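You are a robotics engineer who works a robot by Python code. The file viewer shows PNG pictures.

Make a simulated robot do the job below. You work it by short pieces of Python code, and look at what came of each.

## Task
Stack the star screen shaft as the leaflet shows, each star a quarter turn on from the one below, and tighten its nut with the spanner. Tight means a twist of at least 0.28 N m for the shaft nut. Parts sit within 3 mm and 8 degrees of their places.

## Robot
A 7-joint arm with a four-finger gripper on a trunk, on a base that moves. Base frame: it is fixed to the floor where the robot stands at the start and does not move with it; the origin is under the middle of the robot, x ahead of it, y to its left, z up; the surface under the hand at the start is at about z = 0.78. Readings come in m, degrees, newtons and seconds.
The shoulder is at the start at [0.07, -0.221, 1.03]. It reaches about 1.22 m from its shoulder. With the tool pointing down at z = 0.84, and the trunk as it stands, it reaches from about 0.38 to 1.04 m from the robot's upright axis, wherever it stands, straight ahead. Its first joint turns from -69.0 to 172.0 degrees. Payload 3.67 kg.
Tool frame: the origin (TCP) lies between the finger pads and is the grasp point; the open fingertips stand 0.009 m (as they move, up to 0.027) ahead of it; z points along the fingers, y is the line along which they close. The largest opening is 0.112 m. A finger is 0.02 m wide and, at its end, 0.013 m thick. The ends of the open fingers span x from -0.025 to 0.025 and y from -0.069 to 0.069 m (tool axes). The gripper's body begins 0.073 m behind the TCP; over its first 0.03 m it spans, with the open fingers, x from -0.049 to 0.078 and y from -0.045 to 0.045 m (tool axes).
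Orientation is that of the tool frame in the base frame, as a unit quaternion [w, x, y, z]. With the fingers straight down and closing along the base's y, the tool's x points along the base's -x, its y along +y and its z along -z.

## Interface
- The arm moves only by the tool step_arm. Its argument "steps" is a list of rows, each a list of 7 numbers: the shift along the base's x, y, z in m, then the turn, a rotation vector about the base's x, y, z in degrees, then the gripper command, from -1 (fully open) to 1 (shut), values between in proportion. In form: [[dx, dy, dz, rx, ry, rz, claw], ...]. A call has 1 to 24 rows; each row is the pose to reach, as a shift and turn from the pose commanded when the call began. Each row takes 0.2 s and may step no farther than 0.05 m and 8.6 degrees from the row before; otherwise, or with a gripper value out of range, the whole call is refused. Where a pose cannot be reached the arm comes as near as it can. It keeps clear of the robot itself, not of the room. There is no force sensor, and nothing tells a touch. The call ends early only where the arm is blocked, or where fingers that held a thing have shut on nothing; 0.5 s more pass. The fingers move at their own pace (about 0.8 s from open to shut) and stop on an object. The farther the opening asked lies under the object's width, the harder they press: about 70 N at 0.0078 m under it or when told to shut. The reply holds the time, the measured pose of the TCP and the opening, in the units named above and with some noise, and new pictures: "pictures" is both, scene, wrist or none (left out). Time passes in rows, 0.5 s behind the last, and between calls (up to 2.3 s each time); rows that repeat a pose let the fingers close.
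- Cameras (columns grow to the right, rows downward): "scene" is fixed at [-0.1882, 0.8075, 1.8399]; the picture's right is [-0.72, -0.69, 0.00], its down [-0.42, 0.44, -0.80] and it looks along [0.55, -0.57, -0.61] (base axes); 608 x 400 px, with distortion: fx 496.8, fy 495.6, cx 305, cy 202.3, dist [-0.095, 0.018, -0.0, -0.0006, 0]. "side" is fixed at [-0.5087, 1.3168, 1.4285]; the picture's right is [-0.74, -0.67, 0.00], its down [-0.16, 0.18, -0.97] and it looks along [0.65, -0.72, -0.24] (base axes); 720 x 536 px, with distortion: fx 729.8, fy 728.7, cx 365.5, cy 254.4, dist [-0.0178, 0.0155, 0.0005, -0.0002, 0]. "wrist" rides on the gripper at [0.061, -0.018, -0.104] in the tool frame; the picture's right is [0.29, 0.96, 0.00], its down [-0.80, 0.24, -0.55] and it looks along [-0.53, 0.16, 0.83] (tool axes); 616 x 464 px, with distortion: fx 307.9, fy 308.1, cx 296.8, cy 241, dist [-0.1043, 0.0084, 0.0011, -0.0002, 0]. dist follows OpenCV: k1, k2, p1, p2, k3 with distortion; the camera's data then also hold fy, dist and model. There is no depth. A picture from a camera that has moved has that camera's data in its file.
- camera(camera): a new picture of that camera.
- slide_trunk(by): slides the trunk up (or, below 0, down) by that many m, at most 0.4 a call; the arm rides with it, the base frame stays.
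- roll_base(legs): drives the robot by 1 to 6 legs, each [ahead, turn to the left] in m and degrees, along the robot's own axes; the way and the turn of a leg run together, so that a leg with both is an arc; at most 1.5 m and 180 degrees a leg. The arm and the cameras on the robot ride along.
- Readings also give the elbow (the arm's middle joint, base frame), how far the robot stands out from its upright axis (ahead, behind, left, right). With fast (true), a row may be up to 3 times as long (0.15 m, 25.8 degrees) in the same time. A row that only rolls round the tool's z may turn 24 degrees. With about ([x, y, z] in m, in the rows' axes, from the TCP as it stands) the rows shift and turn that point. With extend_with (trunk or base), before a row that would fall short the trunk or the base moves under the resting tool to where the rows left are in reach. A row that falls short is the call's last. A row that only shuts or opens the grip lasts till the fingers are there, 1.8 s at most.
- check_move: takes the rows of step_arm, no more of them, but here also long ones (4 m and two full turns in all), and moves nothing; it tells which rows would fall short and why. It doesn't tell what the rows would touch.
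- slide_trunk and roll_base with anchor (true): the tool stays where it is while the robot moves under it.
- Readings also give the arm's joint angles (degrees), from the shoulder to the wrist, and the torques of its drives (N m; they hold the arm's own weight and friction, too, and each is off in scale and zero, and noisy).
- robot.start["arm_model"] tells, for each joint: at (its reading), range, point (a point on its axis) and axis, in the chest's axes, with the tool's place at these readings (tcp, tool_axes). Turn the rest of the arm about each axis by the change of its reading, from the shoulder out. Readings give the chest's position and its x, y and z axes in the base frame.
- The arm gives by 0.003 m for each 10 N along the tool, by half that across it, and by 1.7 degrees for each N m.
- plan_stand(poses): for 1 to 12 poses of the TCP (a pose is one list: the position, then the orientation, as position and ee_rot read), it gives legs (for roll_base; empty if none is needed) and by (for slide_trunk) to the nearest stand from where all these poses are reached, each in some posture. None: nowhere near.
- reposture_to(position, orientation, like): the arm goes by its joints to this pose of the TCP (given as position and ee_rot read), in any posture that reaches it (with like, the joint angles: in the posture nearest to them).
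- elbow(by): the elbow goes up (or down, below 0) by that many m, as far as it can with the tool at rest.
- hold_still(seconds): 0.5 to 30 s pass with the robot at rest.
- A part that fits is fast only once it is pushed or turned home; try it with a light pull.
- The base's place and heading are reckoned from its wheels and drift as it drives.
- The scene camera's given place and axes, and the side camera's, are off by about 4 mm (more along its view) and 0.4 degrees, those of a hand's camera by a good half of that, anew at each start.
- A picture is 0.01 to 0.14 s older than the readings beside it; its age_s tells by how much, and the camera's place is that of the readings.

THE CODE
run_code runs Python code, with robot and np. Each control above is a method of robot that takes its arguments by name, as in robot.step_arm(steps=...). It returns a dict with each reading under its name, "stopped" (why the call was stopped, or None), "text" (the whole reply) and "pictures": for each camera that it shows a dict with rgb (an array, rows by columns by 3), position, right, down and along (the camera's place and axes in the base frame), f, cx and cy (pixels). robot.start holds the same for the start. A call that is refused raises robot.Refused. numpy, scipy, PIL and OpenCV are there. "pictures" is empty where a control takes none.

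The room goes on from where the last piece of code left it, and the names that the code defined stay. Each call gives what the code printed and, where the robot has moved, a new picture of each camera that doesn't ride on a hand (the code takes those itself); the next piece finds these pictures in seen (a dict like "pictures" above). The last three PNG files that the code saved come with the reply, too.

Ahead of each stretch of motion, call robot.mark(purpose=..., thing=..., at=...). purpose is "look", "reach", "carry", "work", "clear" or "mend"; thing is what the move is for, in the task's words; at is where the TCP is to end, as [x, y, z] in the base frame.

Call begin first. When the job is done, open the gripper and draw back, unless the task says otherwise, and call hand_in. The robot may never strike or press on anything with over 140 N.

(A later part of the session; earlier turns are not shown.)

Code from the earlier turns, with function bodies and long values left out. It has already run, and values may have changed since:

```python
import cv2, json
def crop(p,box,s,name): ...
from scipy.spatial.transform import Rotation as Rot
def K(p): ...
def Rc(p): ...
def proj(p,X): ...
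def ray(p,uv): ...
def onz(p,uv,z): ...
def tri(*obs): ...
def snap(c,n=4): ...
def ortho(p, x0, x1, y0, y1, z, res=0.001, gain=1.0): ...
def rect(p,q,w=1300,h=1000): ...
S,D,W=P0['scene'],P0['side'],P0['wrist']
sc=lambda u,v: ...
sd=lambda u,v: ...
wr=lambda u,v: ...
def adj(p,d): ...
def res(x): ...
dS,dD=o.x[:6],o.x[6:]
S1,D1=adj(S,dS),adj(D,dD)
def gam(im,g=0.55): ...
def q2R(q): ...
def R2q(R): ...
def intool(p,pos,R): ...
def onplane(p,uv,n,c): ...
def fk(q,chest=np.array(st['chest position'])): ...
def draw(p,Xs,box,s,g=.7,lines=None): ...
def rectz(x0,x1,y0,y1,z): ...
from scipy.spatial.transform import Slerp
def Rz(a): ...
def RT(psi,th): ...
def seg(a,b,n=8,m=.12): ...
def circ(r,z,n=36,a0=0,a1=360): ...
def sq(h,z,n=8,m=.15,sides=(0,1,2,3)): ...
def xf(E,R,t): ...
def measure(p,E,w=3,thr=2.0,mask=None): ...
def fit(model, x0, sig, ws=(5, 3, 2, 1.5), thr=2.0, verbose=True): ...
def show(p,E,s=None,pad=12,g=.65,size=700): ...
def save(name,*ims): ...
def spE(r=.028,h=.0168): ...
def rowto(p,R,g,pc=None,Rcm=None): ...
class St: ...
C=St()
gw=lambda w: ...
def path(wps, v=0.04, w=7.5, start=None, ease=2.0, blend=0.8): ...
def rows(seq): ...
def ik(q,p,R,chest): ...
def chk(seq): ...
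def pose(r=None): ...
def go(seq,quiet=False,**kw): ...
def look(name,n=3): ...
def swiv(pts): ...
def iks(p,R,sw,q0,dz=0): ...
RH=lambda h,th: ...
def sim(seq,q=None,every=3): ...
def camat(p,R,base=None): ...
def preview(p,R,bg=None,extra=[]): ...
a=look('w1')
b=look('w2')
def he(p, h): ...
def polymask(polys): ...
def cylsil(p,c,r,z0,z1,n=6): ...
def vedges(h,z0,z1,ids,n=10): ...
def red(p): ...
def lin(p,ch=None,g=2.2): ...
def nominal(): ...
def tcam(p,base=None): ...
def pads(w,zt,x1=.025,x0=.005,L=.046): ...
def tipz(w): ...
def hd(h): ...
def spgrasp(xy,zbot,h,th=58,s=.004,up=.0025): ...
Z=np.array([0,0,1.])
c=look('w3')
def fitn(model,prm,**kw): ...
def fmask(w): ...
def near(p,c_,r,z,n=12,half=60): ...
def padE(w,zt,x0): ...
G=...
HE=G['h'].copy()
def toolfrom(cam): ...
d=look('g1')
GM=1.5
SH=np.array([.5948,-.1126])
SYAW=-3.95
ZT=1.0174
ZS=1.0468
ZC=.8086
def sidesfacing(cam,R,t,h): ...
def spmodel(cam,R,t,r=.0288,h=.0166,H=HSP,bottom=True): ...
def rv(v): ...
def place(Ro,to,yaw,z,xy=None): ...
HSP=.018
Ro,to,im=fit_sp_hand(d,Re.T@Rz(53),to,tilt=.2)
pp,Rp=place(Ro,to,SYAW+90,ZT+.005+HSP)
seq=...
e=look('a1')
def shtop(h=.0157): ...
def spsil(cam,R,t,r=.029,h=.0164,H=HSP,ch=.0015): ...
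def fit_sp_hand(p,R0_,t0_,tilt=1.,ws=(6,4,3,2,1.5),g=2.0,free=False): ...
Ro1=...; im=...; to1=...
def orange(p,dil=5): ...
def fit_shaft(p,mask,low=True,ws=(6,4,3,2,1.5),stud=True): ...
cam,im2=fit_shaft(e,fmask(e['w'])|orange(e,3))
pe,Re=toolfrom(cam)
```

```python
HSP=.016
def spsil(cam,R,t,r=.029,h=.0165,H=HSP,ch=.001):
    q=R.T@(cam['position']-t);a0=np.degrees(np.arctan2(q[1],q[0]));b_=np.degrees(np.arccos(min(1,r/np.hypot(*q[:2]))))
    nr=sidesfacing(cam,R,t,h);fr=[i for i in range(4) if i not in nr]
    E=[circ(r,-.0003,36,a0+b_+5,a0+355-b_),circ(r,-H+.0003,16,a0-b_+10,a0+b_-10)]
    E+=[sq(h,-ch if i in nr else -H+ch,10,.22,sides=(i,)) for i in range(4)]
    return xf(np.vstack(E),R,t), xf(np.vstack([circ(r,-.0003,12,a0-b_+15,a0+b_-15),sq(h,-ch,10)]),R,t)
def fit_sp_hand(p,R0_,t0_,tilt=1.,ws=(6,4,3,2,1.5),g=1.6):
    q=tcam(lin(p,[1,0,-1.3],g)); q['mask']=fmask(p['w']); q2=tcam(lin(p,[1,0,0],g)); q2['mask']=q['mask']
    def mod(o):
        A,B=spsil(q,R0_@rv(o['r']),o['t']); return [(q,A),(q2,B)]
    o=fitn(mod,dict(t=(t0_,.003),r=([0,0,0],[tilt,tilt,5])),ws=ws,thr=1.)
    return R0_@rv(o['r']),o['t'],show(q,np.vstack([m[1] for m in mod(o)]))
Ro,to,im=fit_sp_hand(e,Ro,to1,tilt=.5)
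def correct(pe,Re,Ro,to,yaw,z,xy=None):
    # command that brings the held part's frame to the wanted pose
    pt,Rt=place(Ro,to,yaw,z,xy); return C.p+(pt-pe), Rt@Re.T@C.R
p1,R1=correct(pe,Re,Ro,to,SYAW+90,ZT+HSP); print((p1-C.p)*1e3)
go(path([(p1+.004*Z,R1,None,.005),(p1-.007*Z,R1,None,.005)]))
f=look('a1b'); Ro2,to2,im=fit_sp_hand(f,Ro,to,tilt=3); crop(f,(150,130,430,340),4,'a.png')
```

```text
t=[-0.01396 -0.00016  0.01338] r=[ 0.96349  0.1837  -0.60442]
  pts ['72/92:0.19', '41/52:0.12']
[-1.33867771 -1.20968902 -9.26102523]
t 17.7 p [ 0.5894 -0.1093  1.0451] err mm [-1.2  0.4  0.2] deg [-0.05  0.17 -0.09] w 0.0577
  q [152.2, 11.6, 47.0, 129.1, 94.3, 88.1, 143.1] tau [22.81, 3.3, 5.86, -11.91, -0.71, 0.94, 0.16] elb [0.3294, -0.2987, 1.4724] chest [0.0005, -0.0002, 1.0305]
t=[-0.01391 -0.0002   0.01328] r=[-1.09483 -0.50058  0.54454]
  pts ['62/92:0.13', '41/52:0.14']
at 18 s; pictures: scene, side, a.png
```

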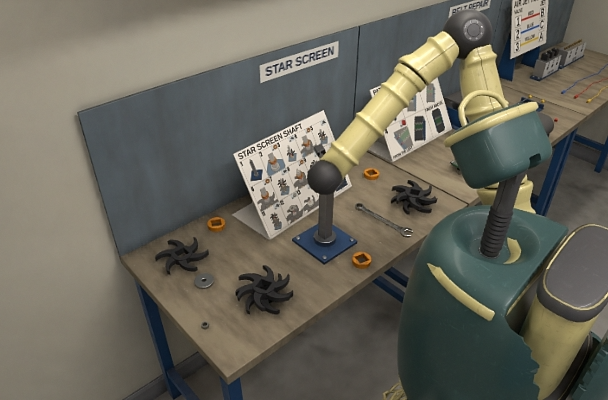

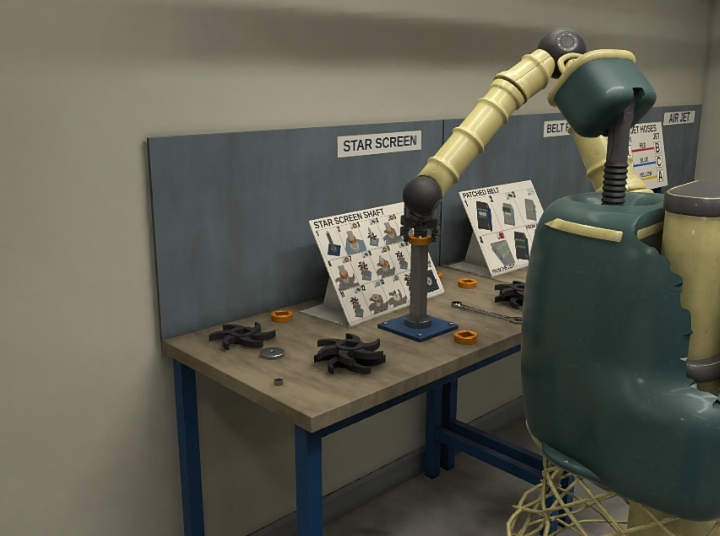

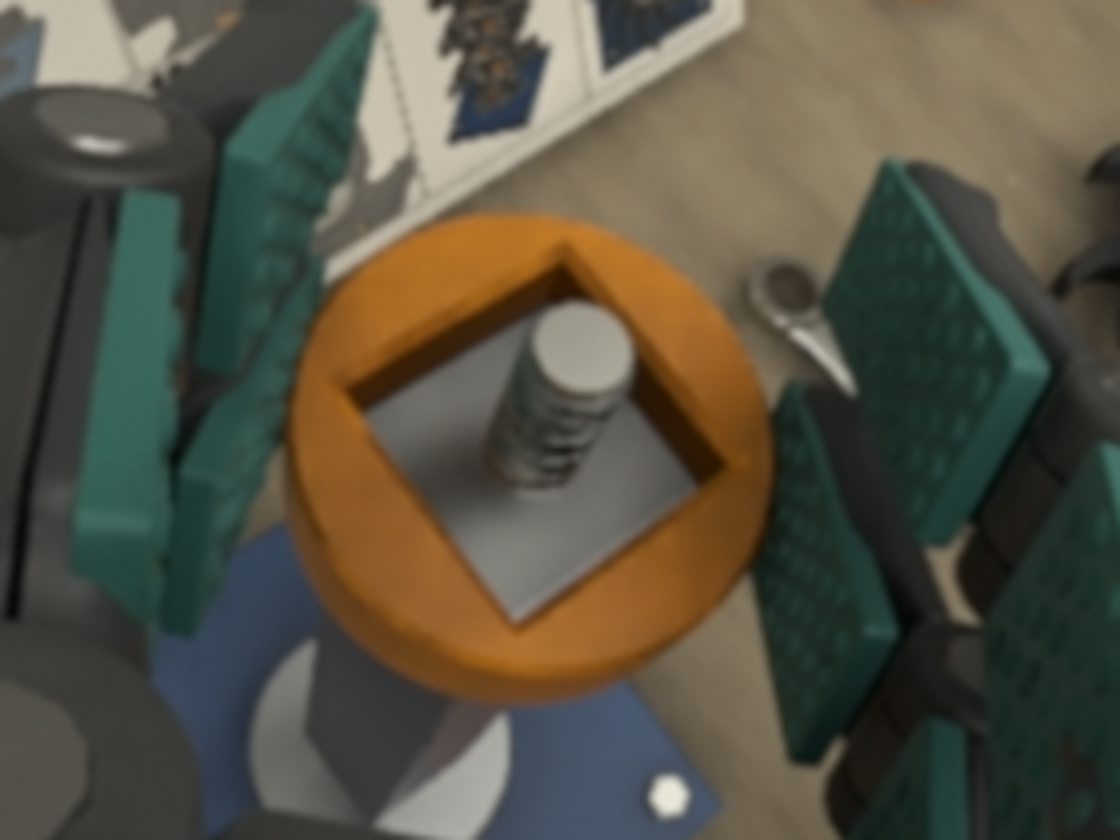

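```python
pb=p1-(ZT-ZC+.0008)*Z
seq=path([(C.p-.015*Z,None,None,.012),(pb+.015*Z,None,None,.022),(pb,None,None,.008)]);chk(seq)
go(seq); f=look('s1'); Ro2,to2,im=fit_sp_hand(f,Ro,to,tilt=1); crop(f,(0,0,616,464),2,'a.png')
sdp=adj(snap('side',2),dD);crop(sdp,(360,220,480,350),7,'b.png')
```

```text
13 every row is in reach
t 20.5 p [ 0.5909 -0.1085  0.8471] err mm [0.3 1.2 4.8] deg [-0.22  0.26 -0.19] w 0.0577
  q [134.2, 1.5, 38.9, 130.6, 82.6, 84.1, 164.5] tau [24.26, 5.88, 4.08, -3.75, -0.1, -1.22, 0.48] elb [0.4606, -0.2148, 1.3722] chest [-0.0001, -0.0, 1.0307]
t=[-0.01532 -0.00056  0.01423] r=[-0.13748  1.55708  0.09415]
  pts ['36/92:0.17', '30/52:0.12']
at 21 s; pictures: scene, side, a.png, b.png
```

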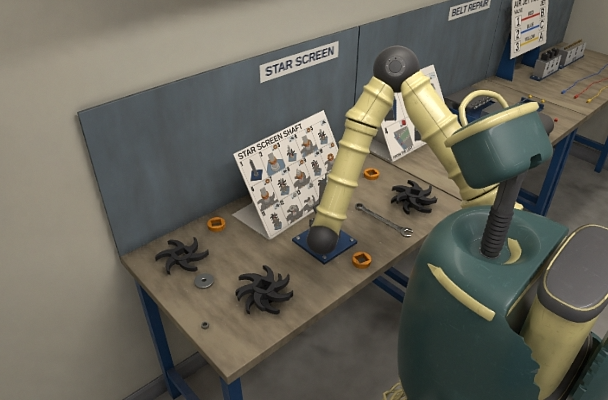

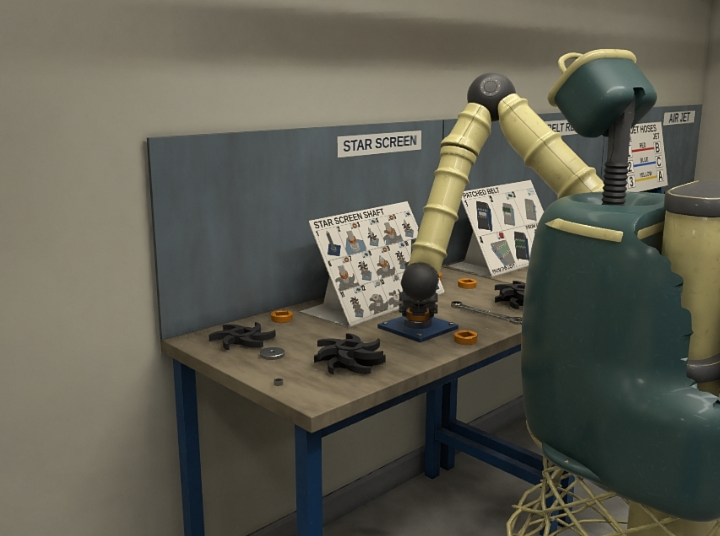

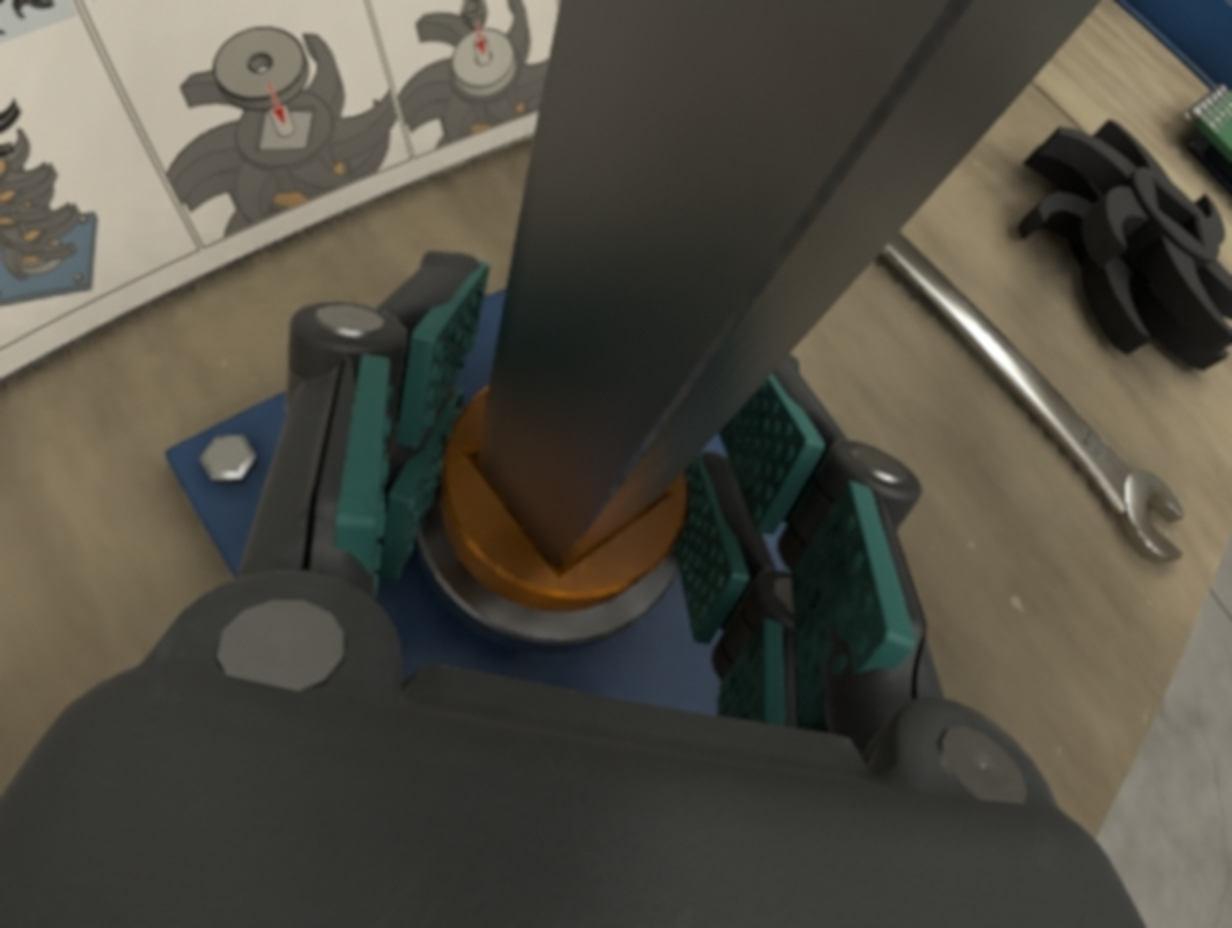

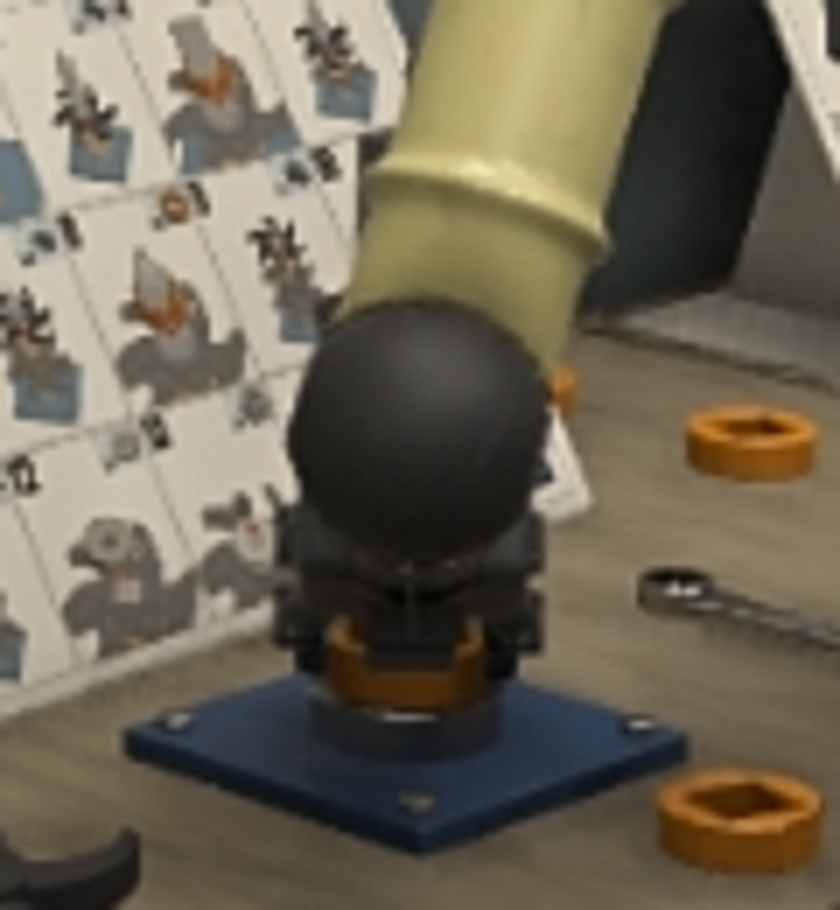

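```python
q=lin(f,None,1.6);q['mask']=fmask(f['w'])|orange(f,3);qb=lin(f,[-2,0,2],2.);qb['mask']=q['mask']
T=lambda E:xf(E,Rz(SYAW),[*SH,0])
mod=lambda o:[(he(q,HE+o['e']),T(np.vstack([circ(.035,o['zc'],20,75,185),vedges(.0158,.84,.89,(1,3),14)]))),(he(qb,HE+o['e']),T(np.vstack([seg([.075,.075,.7912],[.075,.03,.7912]),seg([.075,.075,.7912],[.03,.075,.7912])])))]
o=fitn(mod,dict(e=(np.zeros(6),[.0013]*3+[.002]*3),zc=(ZC,.001)),ws=(5,3,2,1.5),thr=1.)
pe,Re=toolfrom(he(f,HE+o['e']));print(pe,pe+Re@(to+Ro@[0,0,-HSP]))
save('a.png',show(mod(o)[0][0],np.vstack([m[1] for m in mod(o)]),size=900))
BL=np.array([.7255,.0045,.783]);BR=np.array([.730,-.4155,.783]);TL=np.array([.878,.0062,1.043])
def leaf(p,u0=0,u1=1,v0=0,v1=1,w=1500):
    h=int(w*.302*(v1-v0)/(.42*(u1-u0)));u,v=np.meshgrid(np.linspace(u0,u1,w),np.linspace(v1,v0,h))
    uv=proj(p,BL+u[...,None]*(BR-BL)+v[...,None]*(TL-BL)).astype(np.float32)
    return gam(cv2.remap(p['rgb'],uv[...,0],uv[...,1],cv2.INTER_CUBIC),.75)
save('b.png',leaf(he(e,HE)));save('c.png',leaf(he(f,HE),0,.6,0,.35,1200))
```

```text
e=[ 0.00002 -0.00151  0.00069  0.00049  0.00235  0.00013] zc=0.80856
  pts ['23/48:0.10', '14/16:0.04']
[ 0.59243987 -0.10897474  0.84656052] [ 0.59503667 -0.11215058  0.81166888]
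at 21 s; pictures: a.png, b.png, c.png
```

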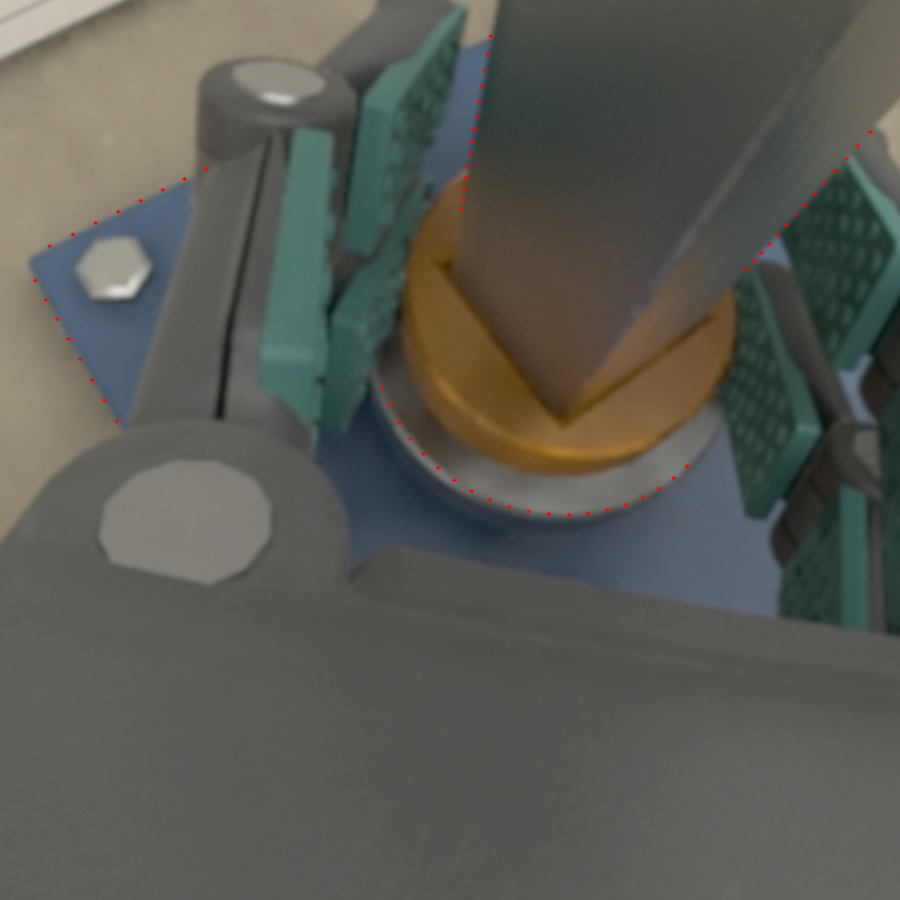

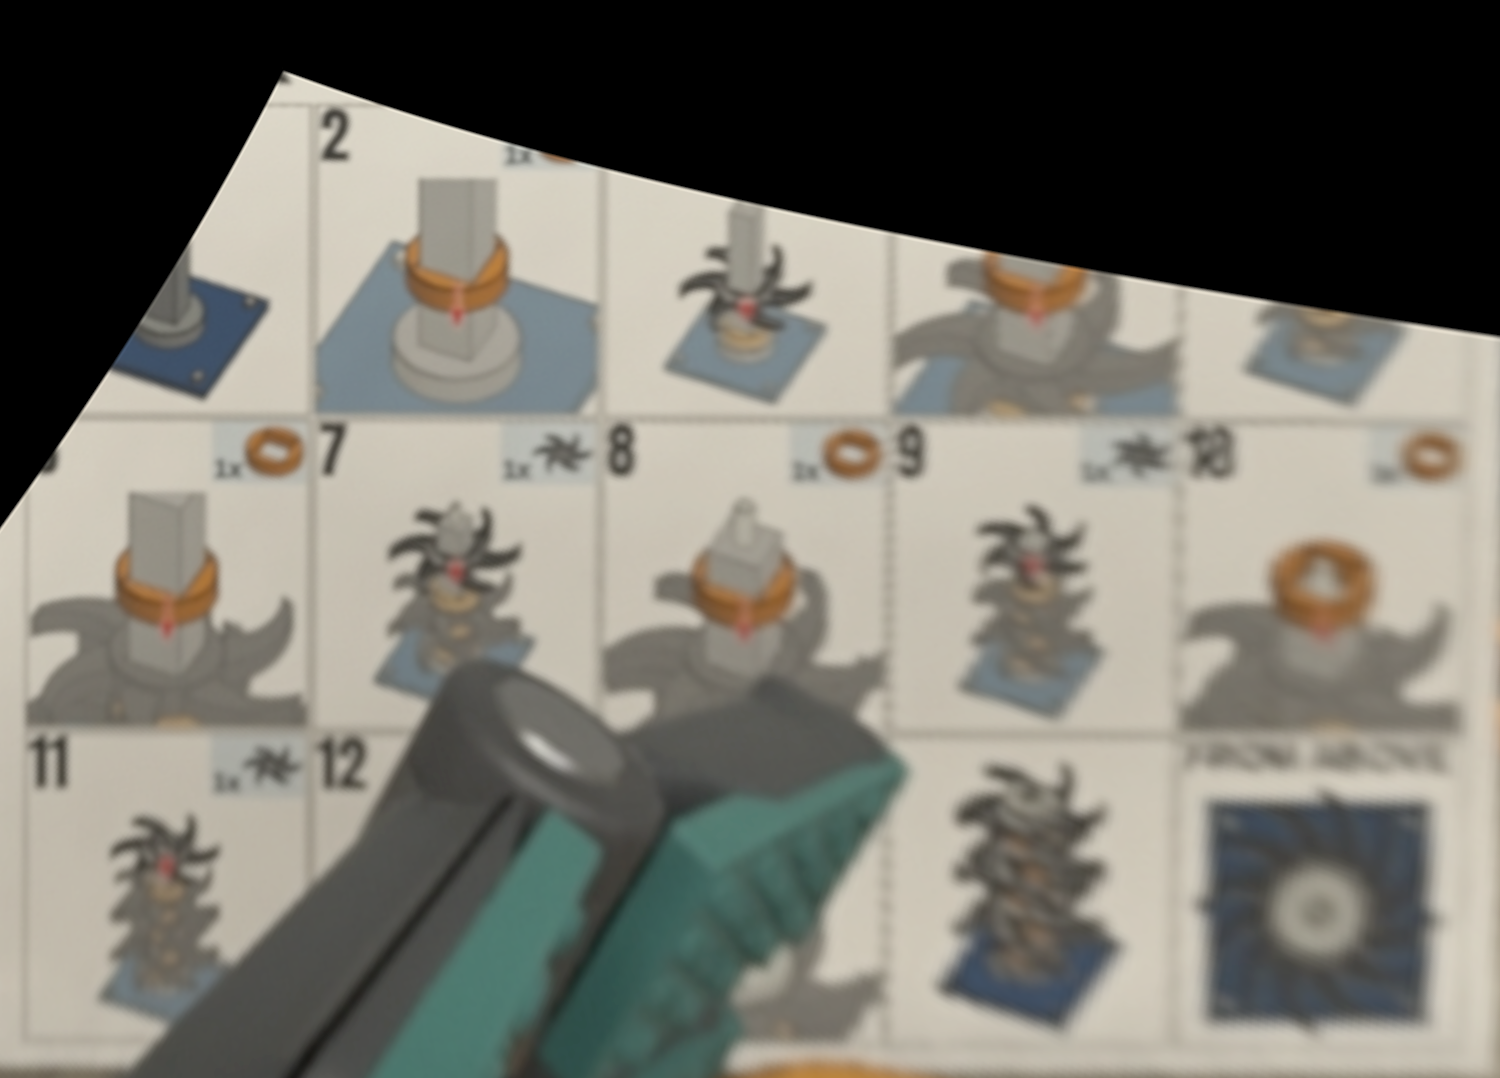

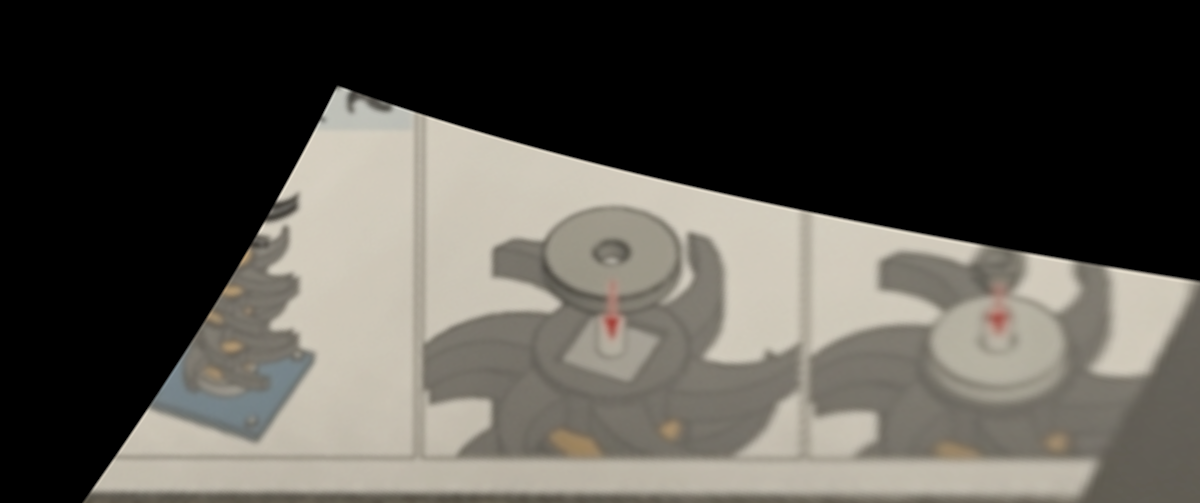

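```python
save('a.png',draw(b,[],(420,0,616,140),5,.45),draw(b,[],(20,0,216,140),5,.45)[:,:600])
save('b.png',draw(f,[],(500,50,616,190),6,.45),draw(e,[],(390,130,520,270),6,.45))
save('c.png',draw(c,[],(486,314,616,464),5,.45),draw(D1,[],(300,260,450,410),5,.45))
```

```text
at 21 s; pictures: a.png, b.png, c.png
```

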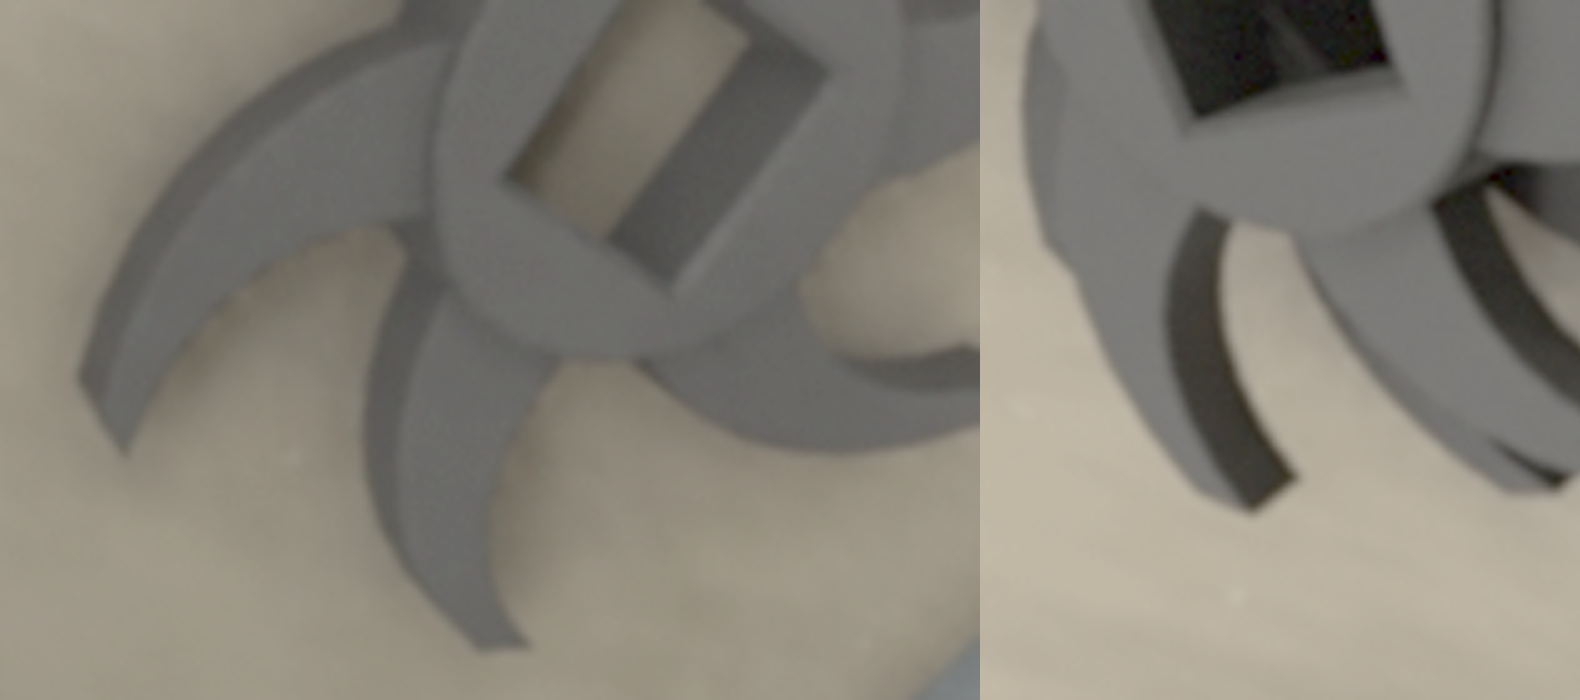

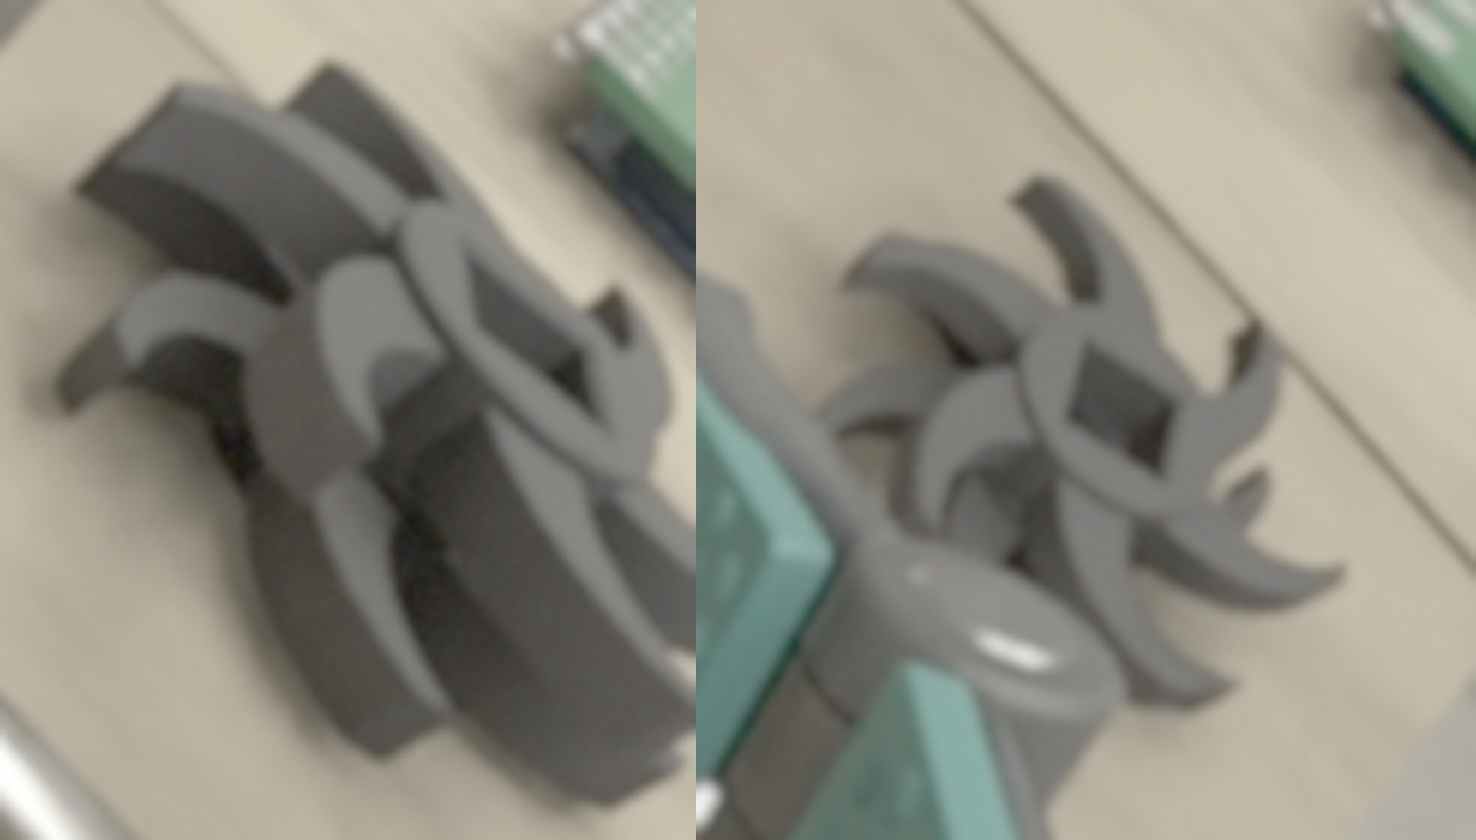

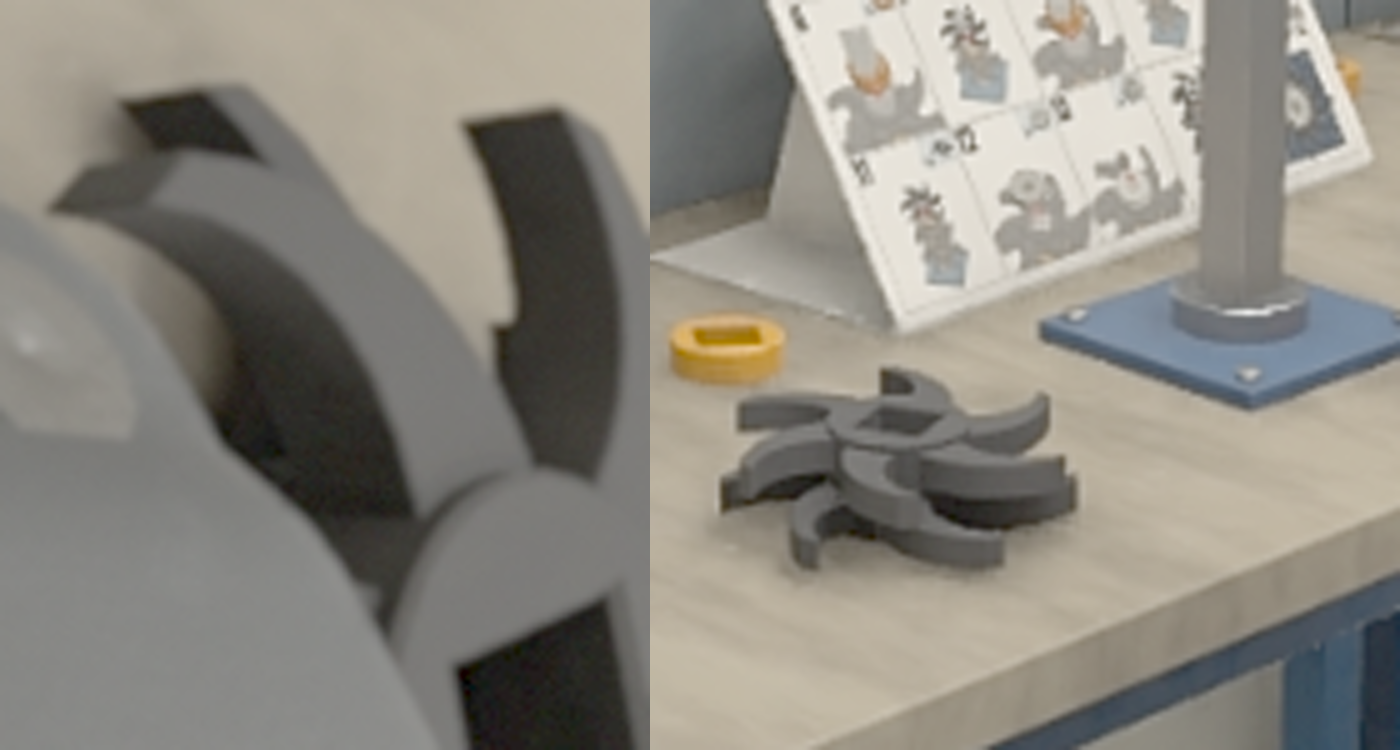

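```python
from scipy.interpolate import CubicSpline
SG=dict(cv=np.array([-52,-37,-23,-4.]),cc=np.array([-9,-11,-8,1.]),rt=np.array([.082,.080]),rh=.032,H=.026,dz=.003,hh=.0165)
def armout(g,n=12,m=0):
    out=[]
    for k,rt in (('cv',g['rt'][0]),('cc',g['rt'][1])):
        s=np.linspace(m,1-m*.5,n); r=.032+(rt-.032)*s; A=CubicSpline([0,1/3,2/3,1],np.radians(g[k])); t=A(s)
        P=np.c_[r*np.cos(t),r*np.sin(t)]; dP=(rt-.032)*np.c_[np.cos(t),np.sin(t)]+(r*A(s,1))[:,None]*np.c_[-np.sin(t),np.cos(t)]; dP/=np.linalg.norm(dP,axis=1,keepdims=True)
        out.append((P,dP,np.c_[dP[:,1],-dP[:,0]]*(1 if k=='cv' else -1)))
    return out
def armpoly(g): o=armout(g,30); return np.vstack([o[0][0],o[1][0][::-1]])
def starmask(g):
    m=np.zeros((800,800),np.uint8)
    for k in range(6): cv2.fillPoly(m,[np.round((armpoly(g)@Rz(60*k)[:2,:2].T*4000+400)*16).astype(np.int32)],1,8,4)
    return m>0
SM=starmask(SG)
def instar(X,R,t,g=None,e=0):
    g=g or SG; q=(X-t)@R; i=np.clip(np.round(q[...,:2]*4000+400).astype(int),0,799)
    arm=SM[i[...,1],i[...,0]]&(q[...,2]<-g['dz'])&(q[...,2]>-g['H']+g['dz'])
    hub=(np.hypot(q[...,0],q[...,1])<g['rh'])&(np.abs(q[...,:2]).max(-1)>g['hh']+.0008)&(q[...,2]<0)&(q[...,2]>-g['H'])
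    return arm|hub
def starE(g):
    E=[];N=[];top=[]
    for P,dP,n in armout(g,12,.14):
        for k in range(6):
            R=Rz(60*k)[:2,:2]
            for z,tp in ((-g['dz'],1),(-g['H']+g['dz'],0)):
                E.append(np.c_[P@R.T,np.full(len(P),z),dP@R.T,np.zeros(len(P))]);N.append(n@R.T);top+= [tp]*len(P)
    o=armout(g,2);A,B=o[0][0][1],o[1][0][1]
    for k in range(6):
        for z,tp in ((-g['dz'],1),(-g['H']+g['dz'],0)):
            s=xf(seg([*A,z],[*B,z],2,.4),Rz(60*k),0);E.append(s);N.append(np.c_[s[:,4],-s[:,3]]);top+=[tp]*2
    for z,tp in ((-.001,3),(-g['H']+.001,2)):
        s=sq(g['hh'],z,10,.15);E.append(s);N.append(np.c_[-s[:,4],s[:,3]]);top+=[tp]*len(s)
    return np.vstack(E),np.vstack(N),np.array(top)
def starvis(cam,R,t,others=(),g=None,hole=True):
    g=g or SG;E,N,top=starE(g); q=R.T@(cam['position']-t); face=np.sum((q[:2]-E[:,:2])*N,1)>0
    keep=np.where(top%2==1,~face,face)
    if not hole: keep&=top<2
    X=(E[:,:3]+np.c_[N,np.zeros(len(N))]*.0012)@R.T+t; d_=cam['position']-X; d_/=np.linalg.norm(d_,axis=1,keepdims=True)
    Xs=X[:,None]+d_[:,None]*np.arange(.001,.1,.0015)[None,:,None]
    for (R2,t2) in [(R,t)]+list(others): keep&=~instar(Xs,R2,t2,g).any(1)
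    Xb=X[:,None]-d_[:,None]*np.arange(.001,.25,.002)[None,:,None]; back=np.zeros(len(X),bool)
    for (R2,t2) in [(R,t)]+list(others): back|=instar(Xb,R2,t2,g).any(1)
    return keep,back
CAM={'start':he(W,HE+G['e0']),'w1':he(a,HE+G['e1']),'w2':he(b,HE+G['e2']),'w3':he(c,HE+G['e3']),'a1':cam,'s1':he(f,HE+o['e'])}
for k in CAM: CAM[k]['mask']=fmask(CAM[k]['w'])
Z0=.7815
ST={'S':[.857,.245,18,1],'L1':[.561,.178,17,2],'L0':[.561,.167,43,1],'R1':[.525,-.51,0,2],'R0':[.52,-.51,0,1]}
stp=lambda v,g=None:(Rz(v[2]),np.array([v[0],v[1],Z0+v[3]*(g or SG)['H']]))
def starlines(R,t,g=None,z=None):
    g=g or SG;P=armpoly(g);P=np.c_[P,np.full(len(P),-g['dz'])]
    return [(P@Rz(60*k).T)@R.T+t for k in range(6)]+[rectz(-g['hh'],g['hh'],-g['hh'],g['hh'],0)@R.T+t]
save('a.png',gam(ortho(CAM['a1'],.42,.64,-.63,-.41,Z0+.049,.0003),.5),gam(ortho(CAM['a1'],.42,.64,-.63,-.41,Z0+.023,.0003),.5))
save('b.png',*[show(CAM['start'],xf(starE(SG)[0][starvis(CAM['start'],*stp(ST[k]))[0]],*stp(ST[k])),size=520) for k in ('S','L1','L0')])
```

```text
at 21 s; pictures: a.png, b.png
```

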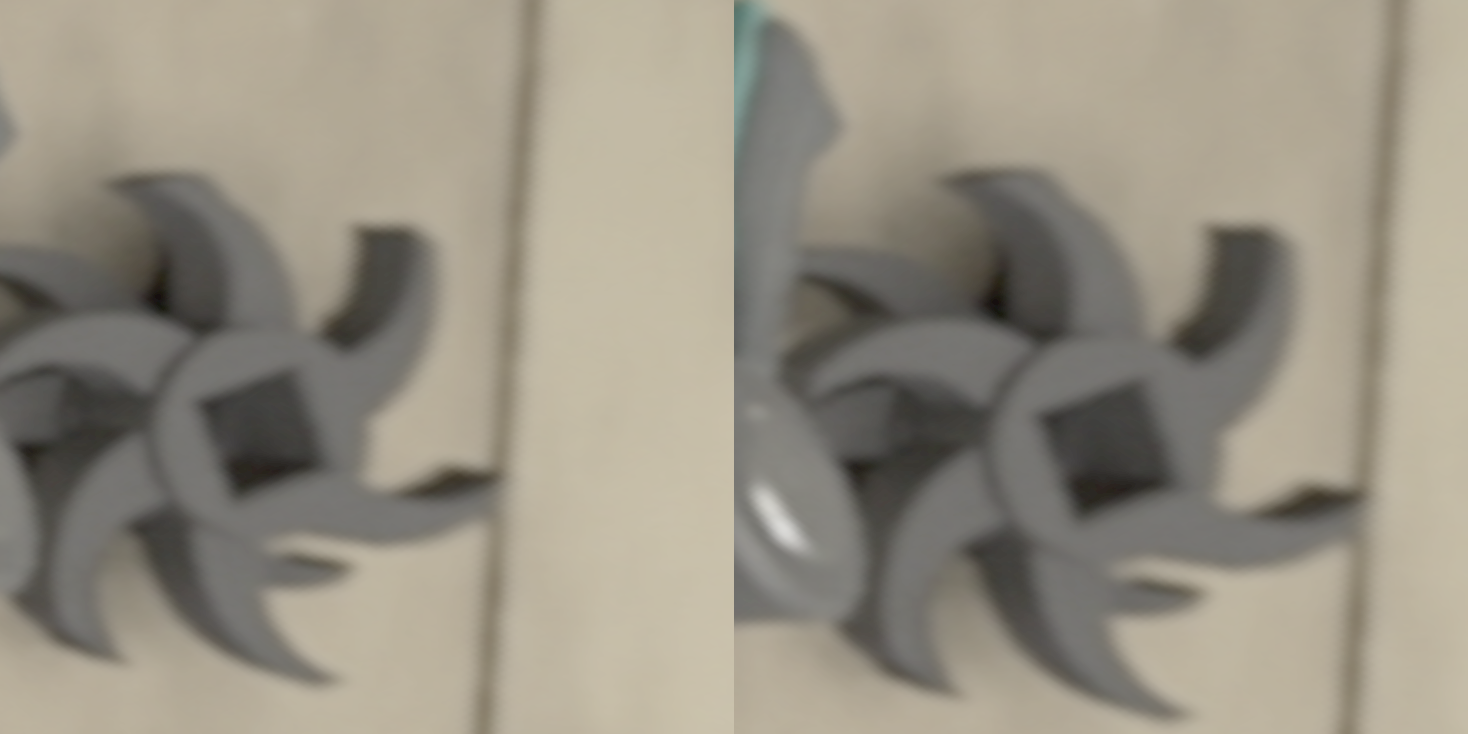

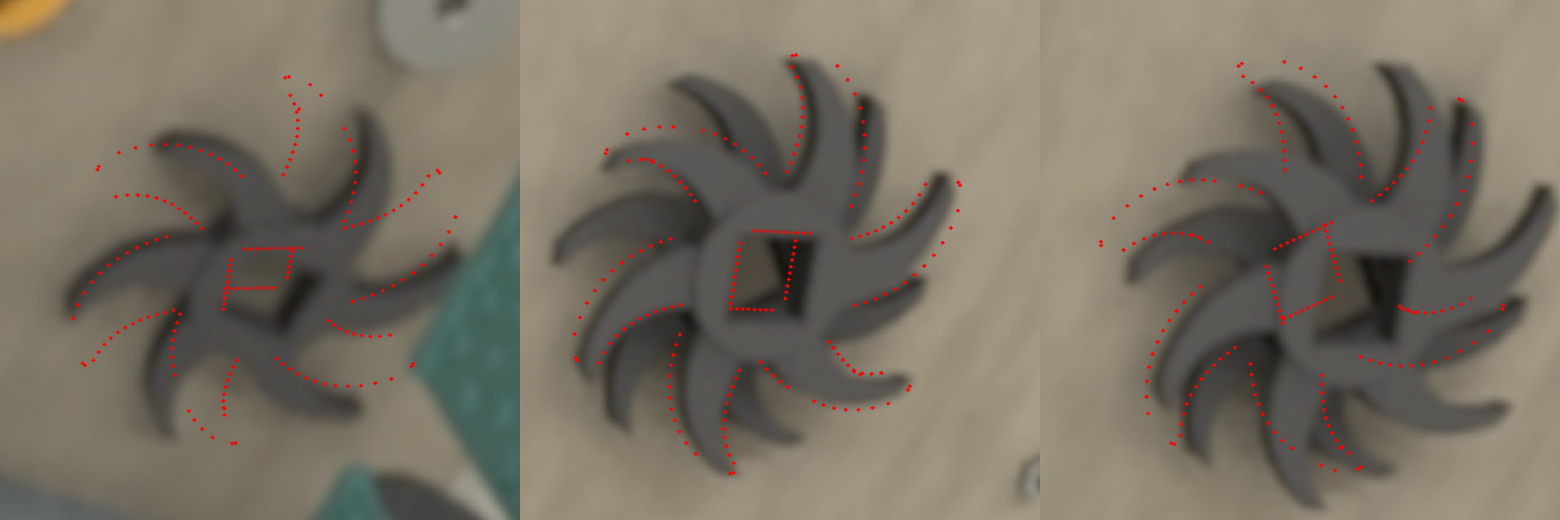

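```python
ST={'S':[.861,.251,-3,1],'L1':[.562,.181,17,2],'L0':[.562,.180,42,1],'R1':[.510,-.489,21,2],'R0':[.510,-.489,0,1]}
def score(p,R,t,others=()):
    k,bk=starvis(p,R,t,others,hole=False);E=xf(starE(SG)[0][k&~bk],R,t);m,n,ok=measure(p,E,2,3.);return ok.mean()
print([(y,round(score(CAM['a1'],*stp([.51,-.489,y,1]),[stp(ST['R1'])]),2)) for y in range(0,60,4)])
ST['R0'][2]=max(range(0,60,2),key=lambda y:score(CAM['a1'],*stp([.51,-.489,y,1]),[stp(ST['R1'])]))
obs=[('start','S'),('start','L1'),('start','L0'),('w1','S'),('w2','S'),('w2','L1'),('w2','L0'),('w3','L1'),('w3','L0'),('a1','R1'),('a1','R0'),('s1','R1'),('s1','R0')]
LC={k:lin(CAM[k],None,1.4) for k in CAM}
for it in range(2):
    vis={}
    for v,s in obs:
        oth=[stp(ST[k]) for k in ST if k!=s and k[0]==s[0]]
        k,bk=starvis(CAM[v],*stp(ST[s]),oth,hole=(s=='S'));vis[v,s]=k&~bk
    def mod(o):
        g=dict(SG);g.update({k:o[k] for k in ('cv','cc','rt','H','dz','hh')});E=starE(g)[0]
        return [(he(LC[v],o['e'+v]),np.vstack([xf(E[vis[v,s]],*stp(list(o[s])+[ST[s][3]],g)) for v2,s in obs if v2==v])) for v in CAM]
    prm=dict(cv=(SG['cv'],4),cc=(SG['cc'],4),rt=(SG['rt'],.003),H=(SG['H'],.002),dz=(SG['dz'],.001),hh=(.0165,.0005))
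    for s in ST: prm[s]=(ST[s][:3],[.005,.005,5])
    for v in CAM: prm['e'+v]=(np.zeros(6),[.0004]*3+[.001]*3)
    o=fitn(mod,prm,ws=(5,3,2) if it==0 else (3,2,1.5),thr=1.5)
    SG.update({k:o[k] for k in ('cv','cc','rt','H','dz','hh')});SM=starmask(SG)
    for s in ST: ST[s][:3]=list(o[s])
m=mod(o);save('a.png',show(*m[0],size=750),show(*m[4],size=750));save('b.png',show(*m[2],size=1500)[:400]);save('c.png',show(*m[3]),show(*m[5]))
```

```text
[(0, np.float64(0.19)), (4, np.float64(0.09)), (8, np.float64(0.12)), (12, np.float64(0.14)), (16, np.float64(0.22)), (20, np.float64(0.12)), (24, np.float64(0.08)), (28, np.float64(0.07)), (32, np.float64(0.05)), (36, np.float64(0.07)), (40, np.float64(0.13)), (44, np.float64(0.16)), (48, np.float64(0.2)), (52, np.float64(0.43)), (56, np.float64(0.29))]
cv=[-51.4403  -36.23452 -21.36252  -4.60146] cc=[ -7.98177 -12.95066  -8.45228   1.73928] rt=[0.0818  0.08166] H=0.02404 dz=0.00481 hh=0.01713 S=[ 0.86272  0.24936 -2.50229] L1=[ 0.56282  0.17935 18.26632] L0=[ 0.56294  0.17926 46.47337] R1=[ 0.50955 -0.49056 19.8195 ] R0=[ 0.5097  -0.49002 53.44908] estart=[ 0.00012 -0.00002  0.00035  0.00022 -0.00024 -0.00004] ew1=[ 0.00003  0.00013  0.00006 -0.00013  0.00017 -0.0002 ] ew2=[-0.00024  0.00057 -0.00062  0.00018 -0.00059 -0.00009] ew3=[ 0.0001  -0.00008 -0.00005  0.00011  0.00028 -0.00005] ea1=[-0.00009  0.00027 -0.0001  -0.00041 -0.0003   0.00077] es1=[ 0.00007 -0.00024  0.00014 -0.00072 -0.00063 -0.00068]
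  pts ['348/376:0.12', '124/173:0.14', '169/354:0.16', '21/148:0.09', '108/162:0.18', '68/91:0.19']
cv=[-51.25461 -36.27595 -21.50432  -4.75228] cc=[ -8.27068 -13.11909  -8.5598    1.49446] rt=[0.08165 0.08154] H=0.02412 dz=0.00477 hh=0.01718 S=[ 0.86277  0.24941 -2.45861] L1=[ 0.5629   0.17936 18.3704 ] L0=[ 0.56305  0.17929 46.52878] R1=[ 0.50958 -0.49083 19.87355] R0=[ 0.50953 -0.49061 53.29663] estart=[ 0.00016 -0.00006  0.00037  0.00006 -0.00027 -0.00001] ew1=[ 0.00007  0.00013  0.00008 -0.00019  0.00026 -0.00016] ew2=[-0.00023  0.00057 -0.00062  0.00016 -0.00049 -0.00001] ew3=[ 0.00011 -0.00013 -0.00002  0.00021  0.00011 -0.00004] ea1=[-0.00004  0.00022 -0.00017 -0.00016 -0.00016  0.00074] es1=[ 0.00006 -0.00025  0.00009 -0.00026 -0.0005  -0.00057]
  pts ['381/410:0.13', '132/182:0.14', '176/392:0.16', '24/165:0.11', '128/184:0.18', '78/107:0.19']
at 21 s; pictures: a.png, b.png, c.png
```

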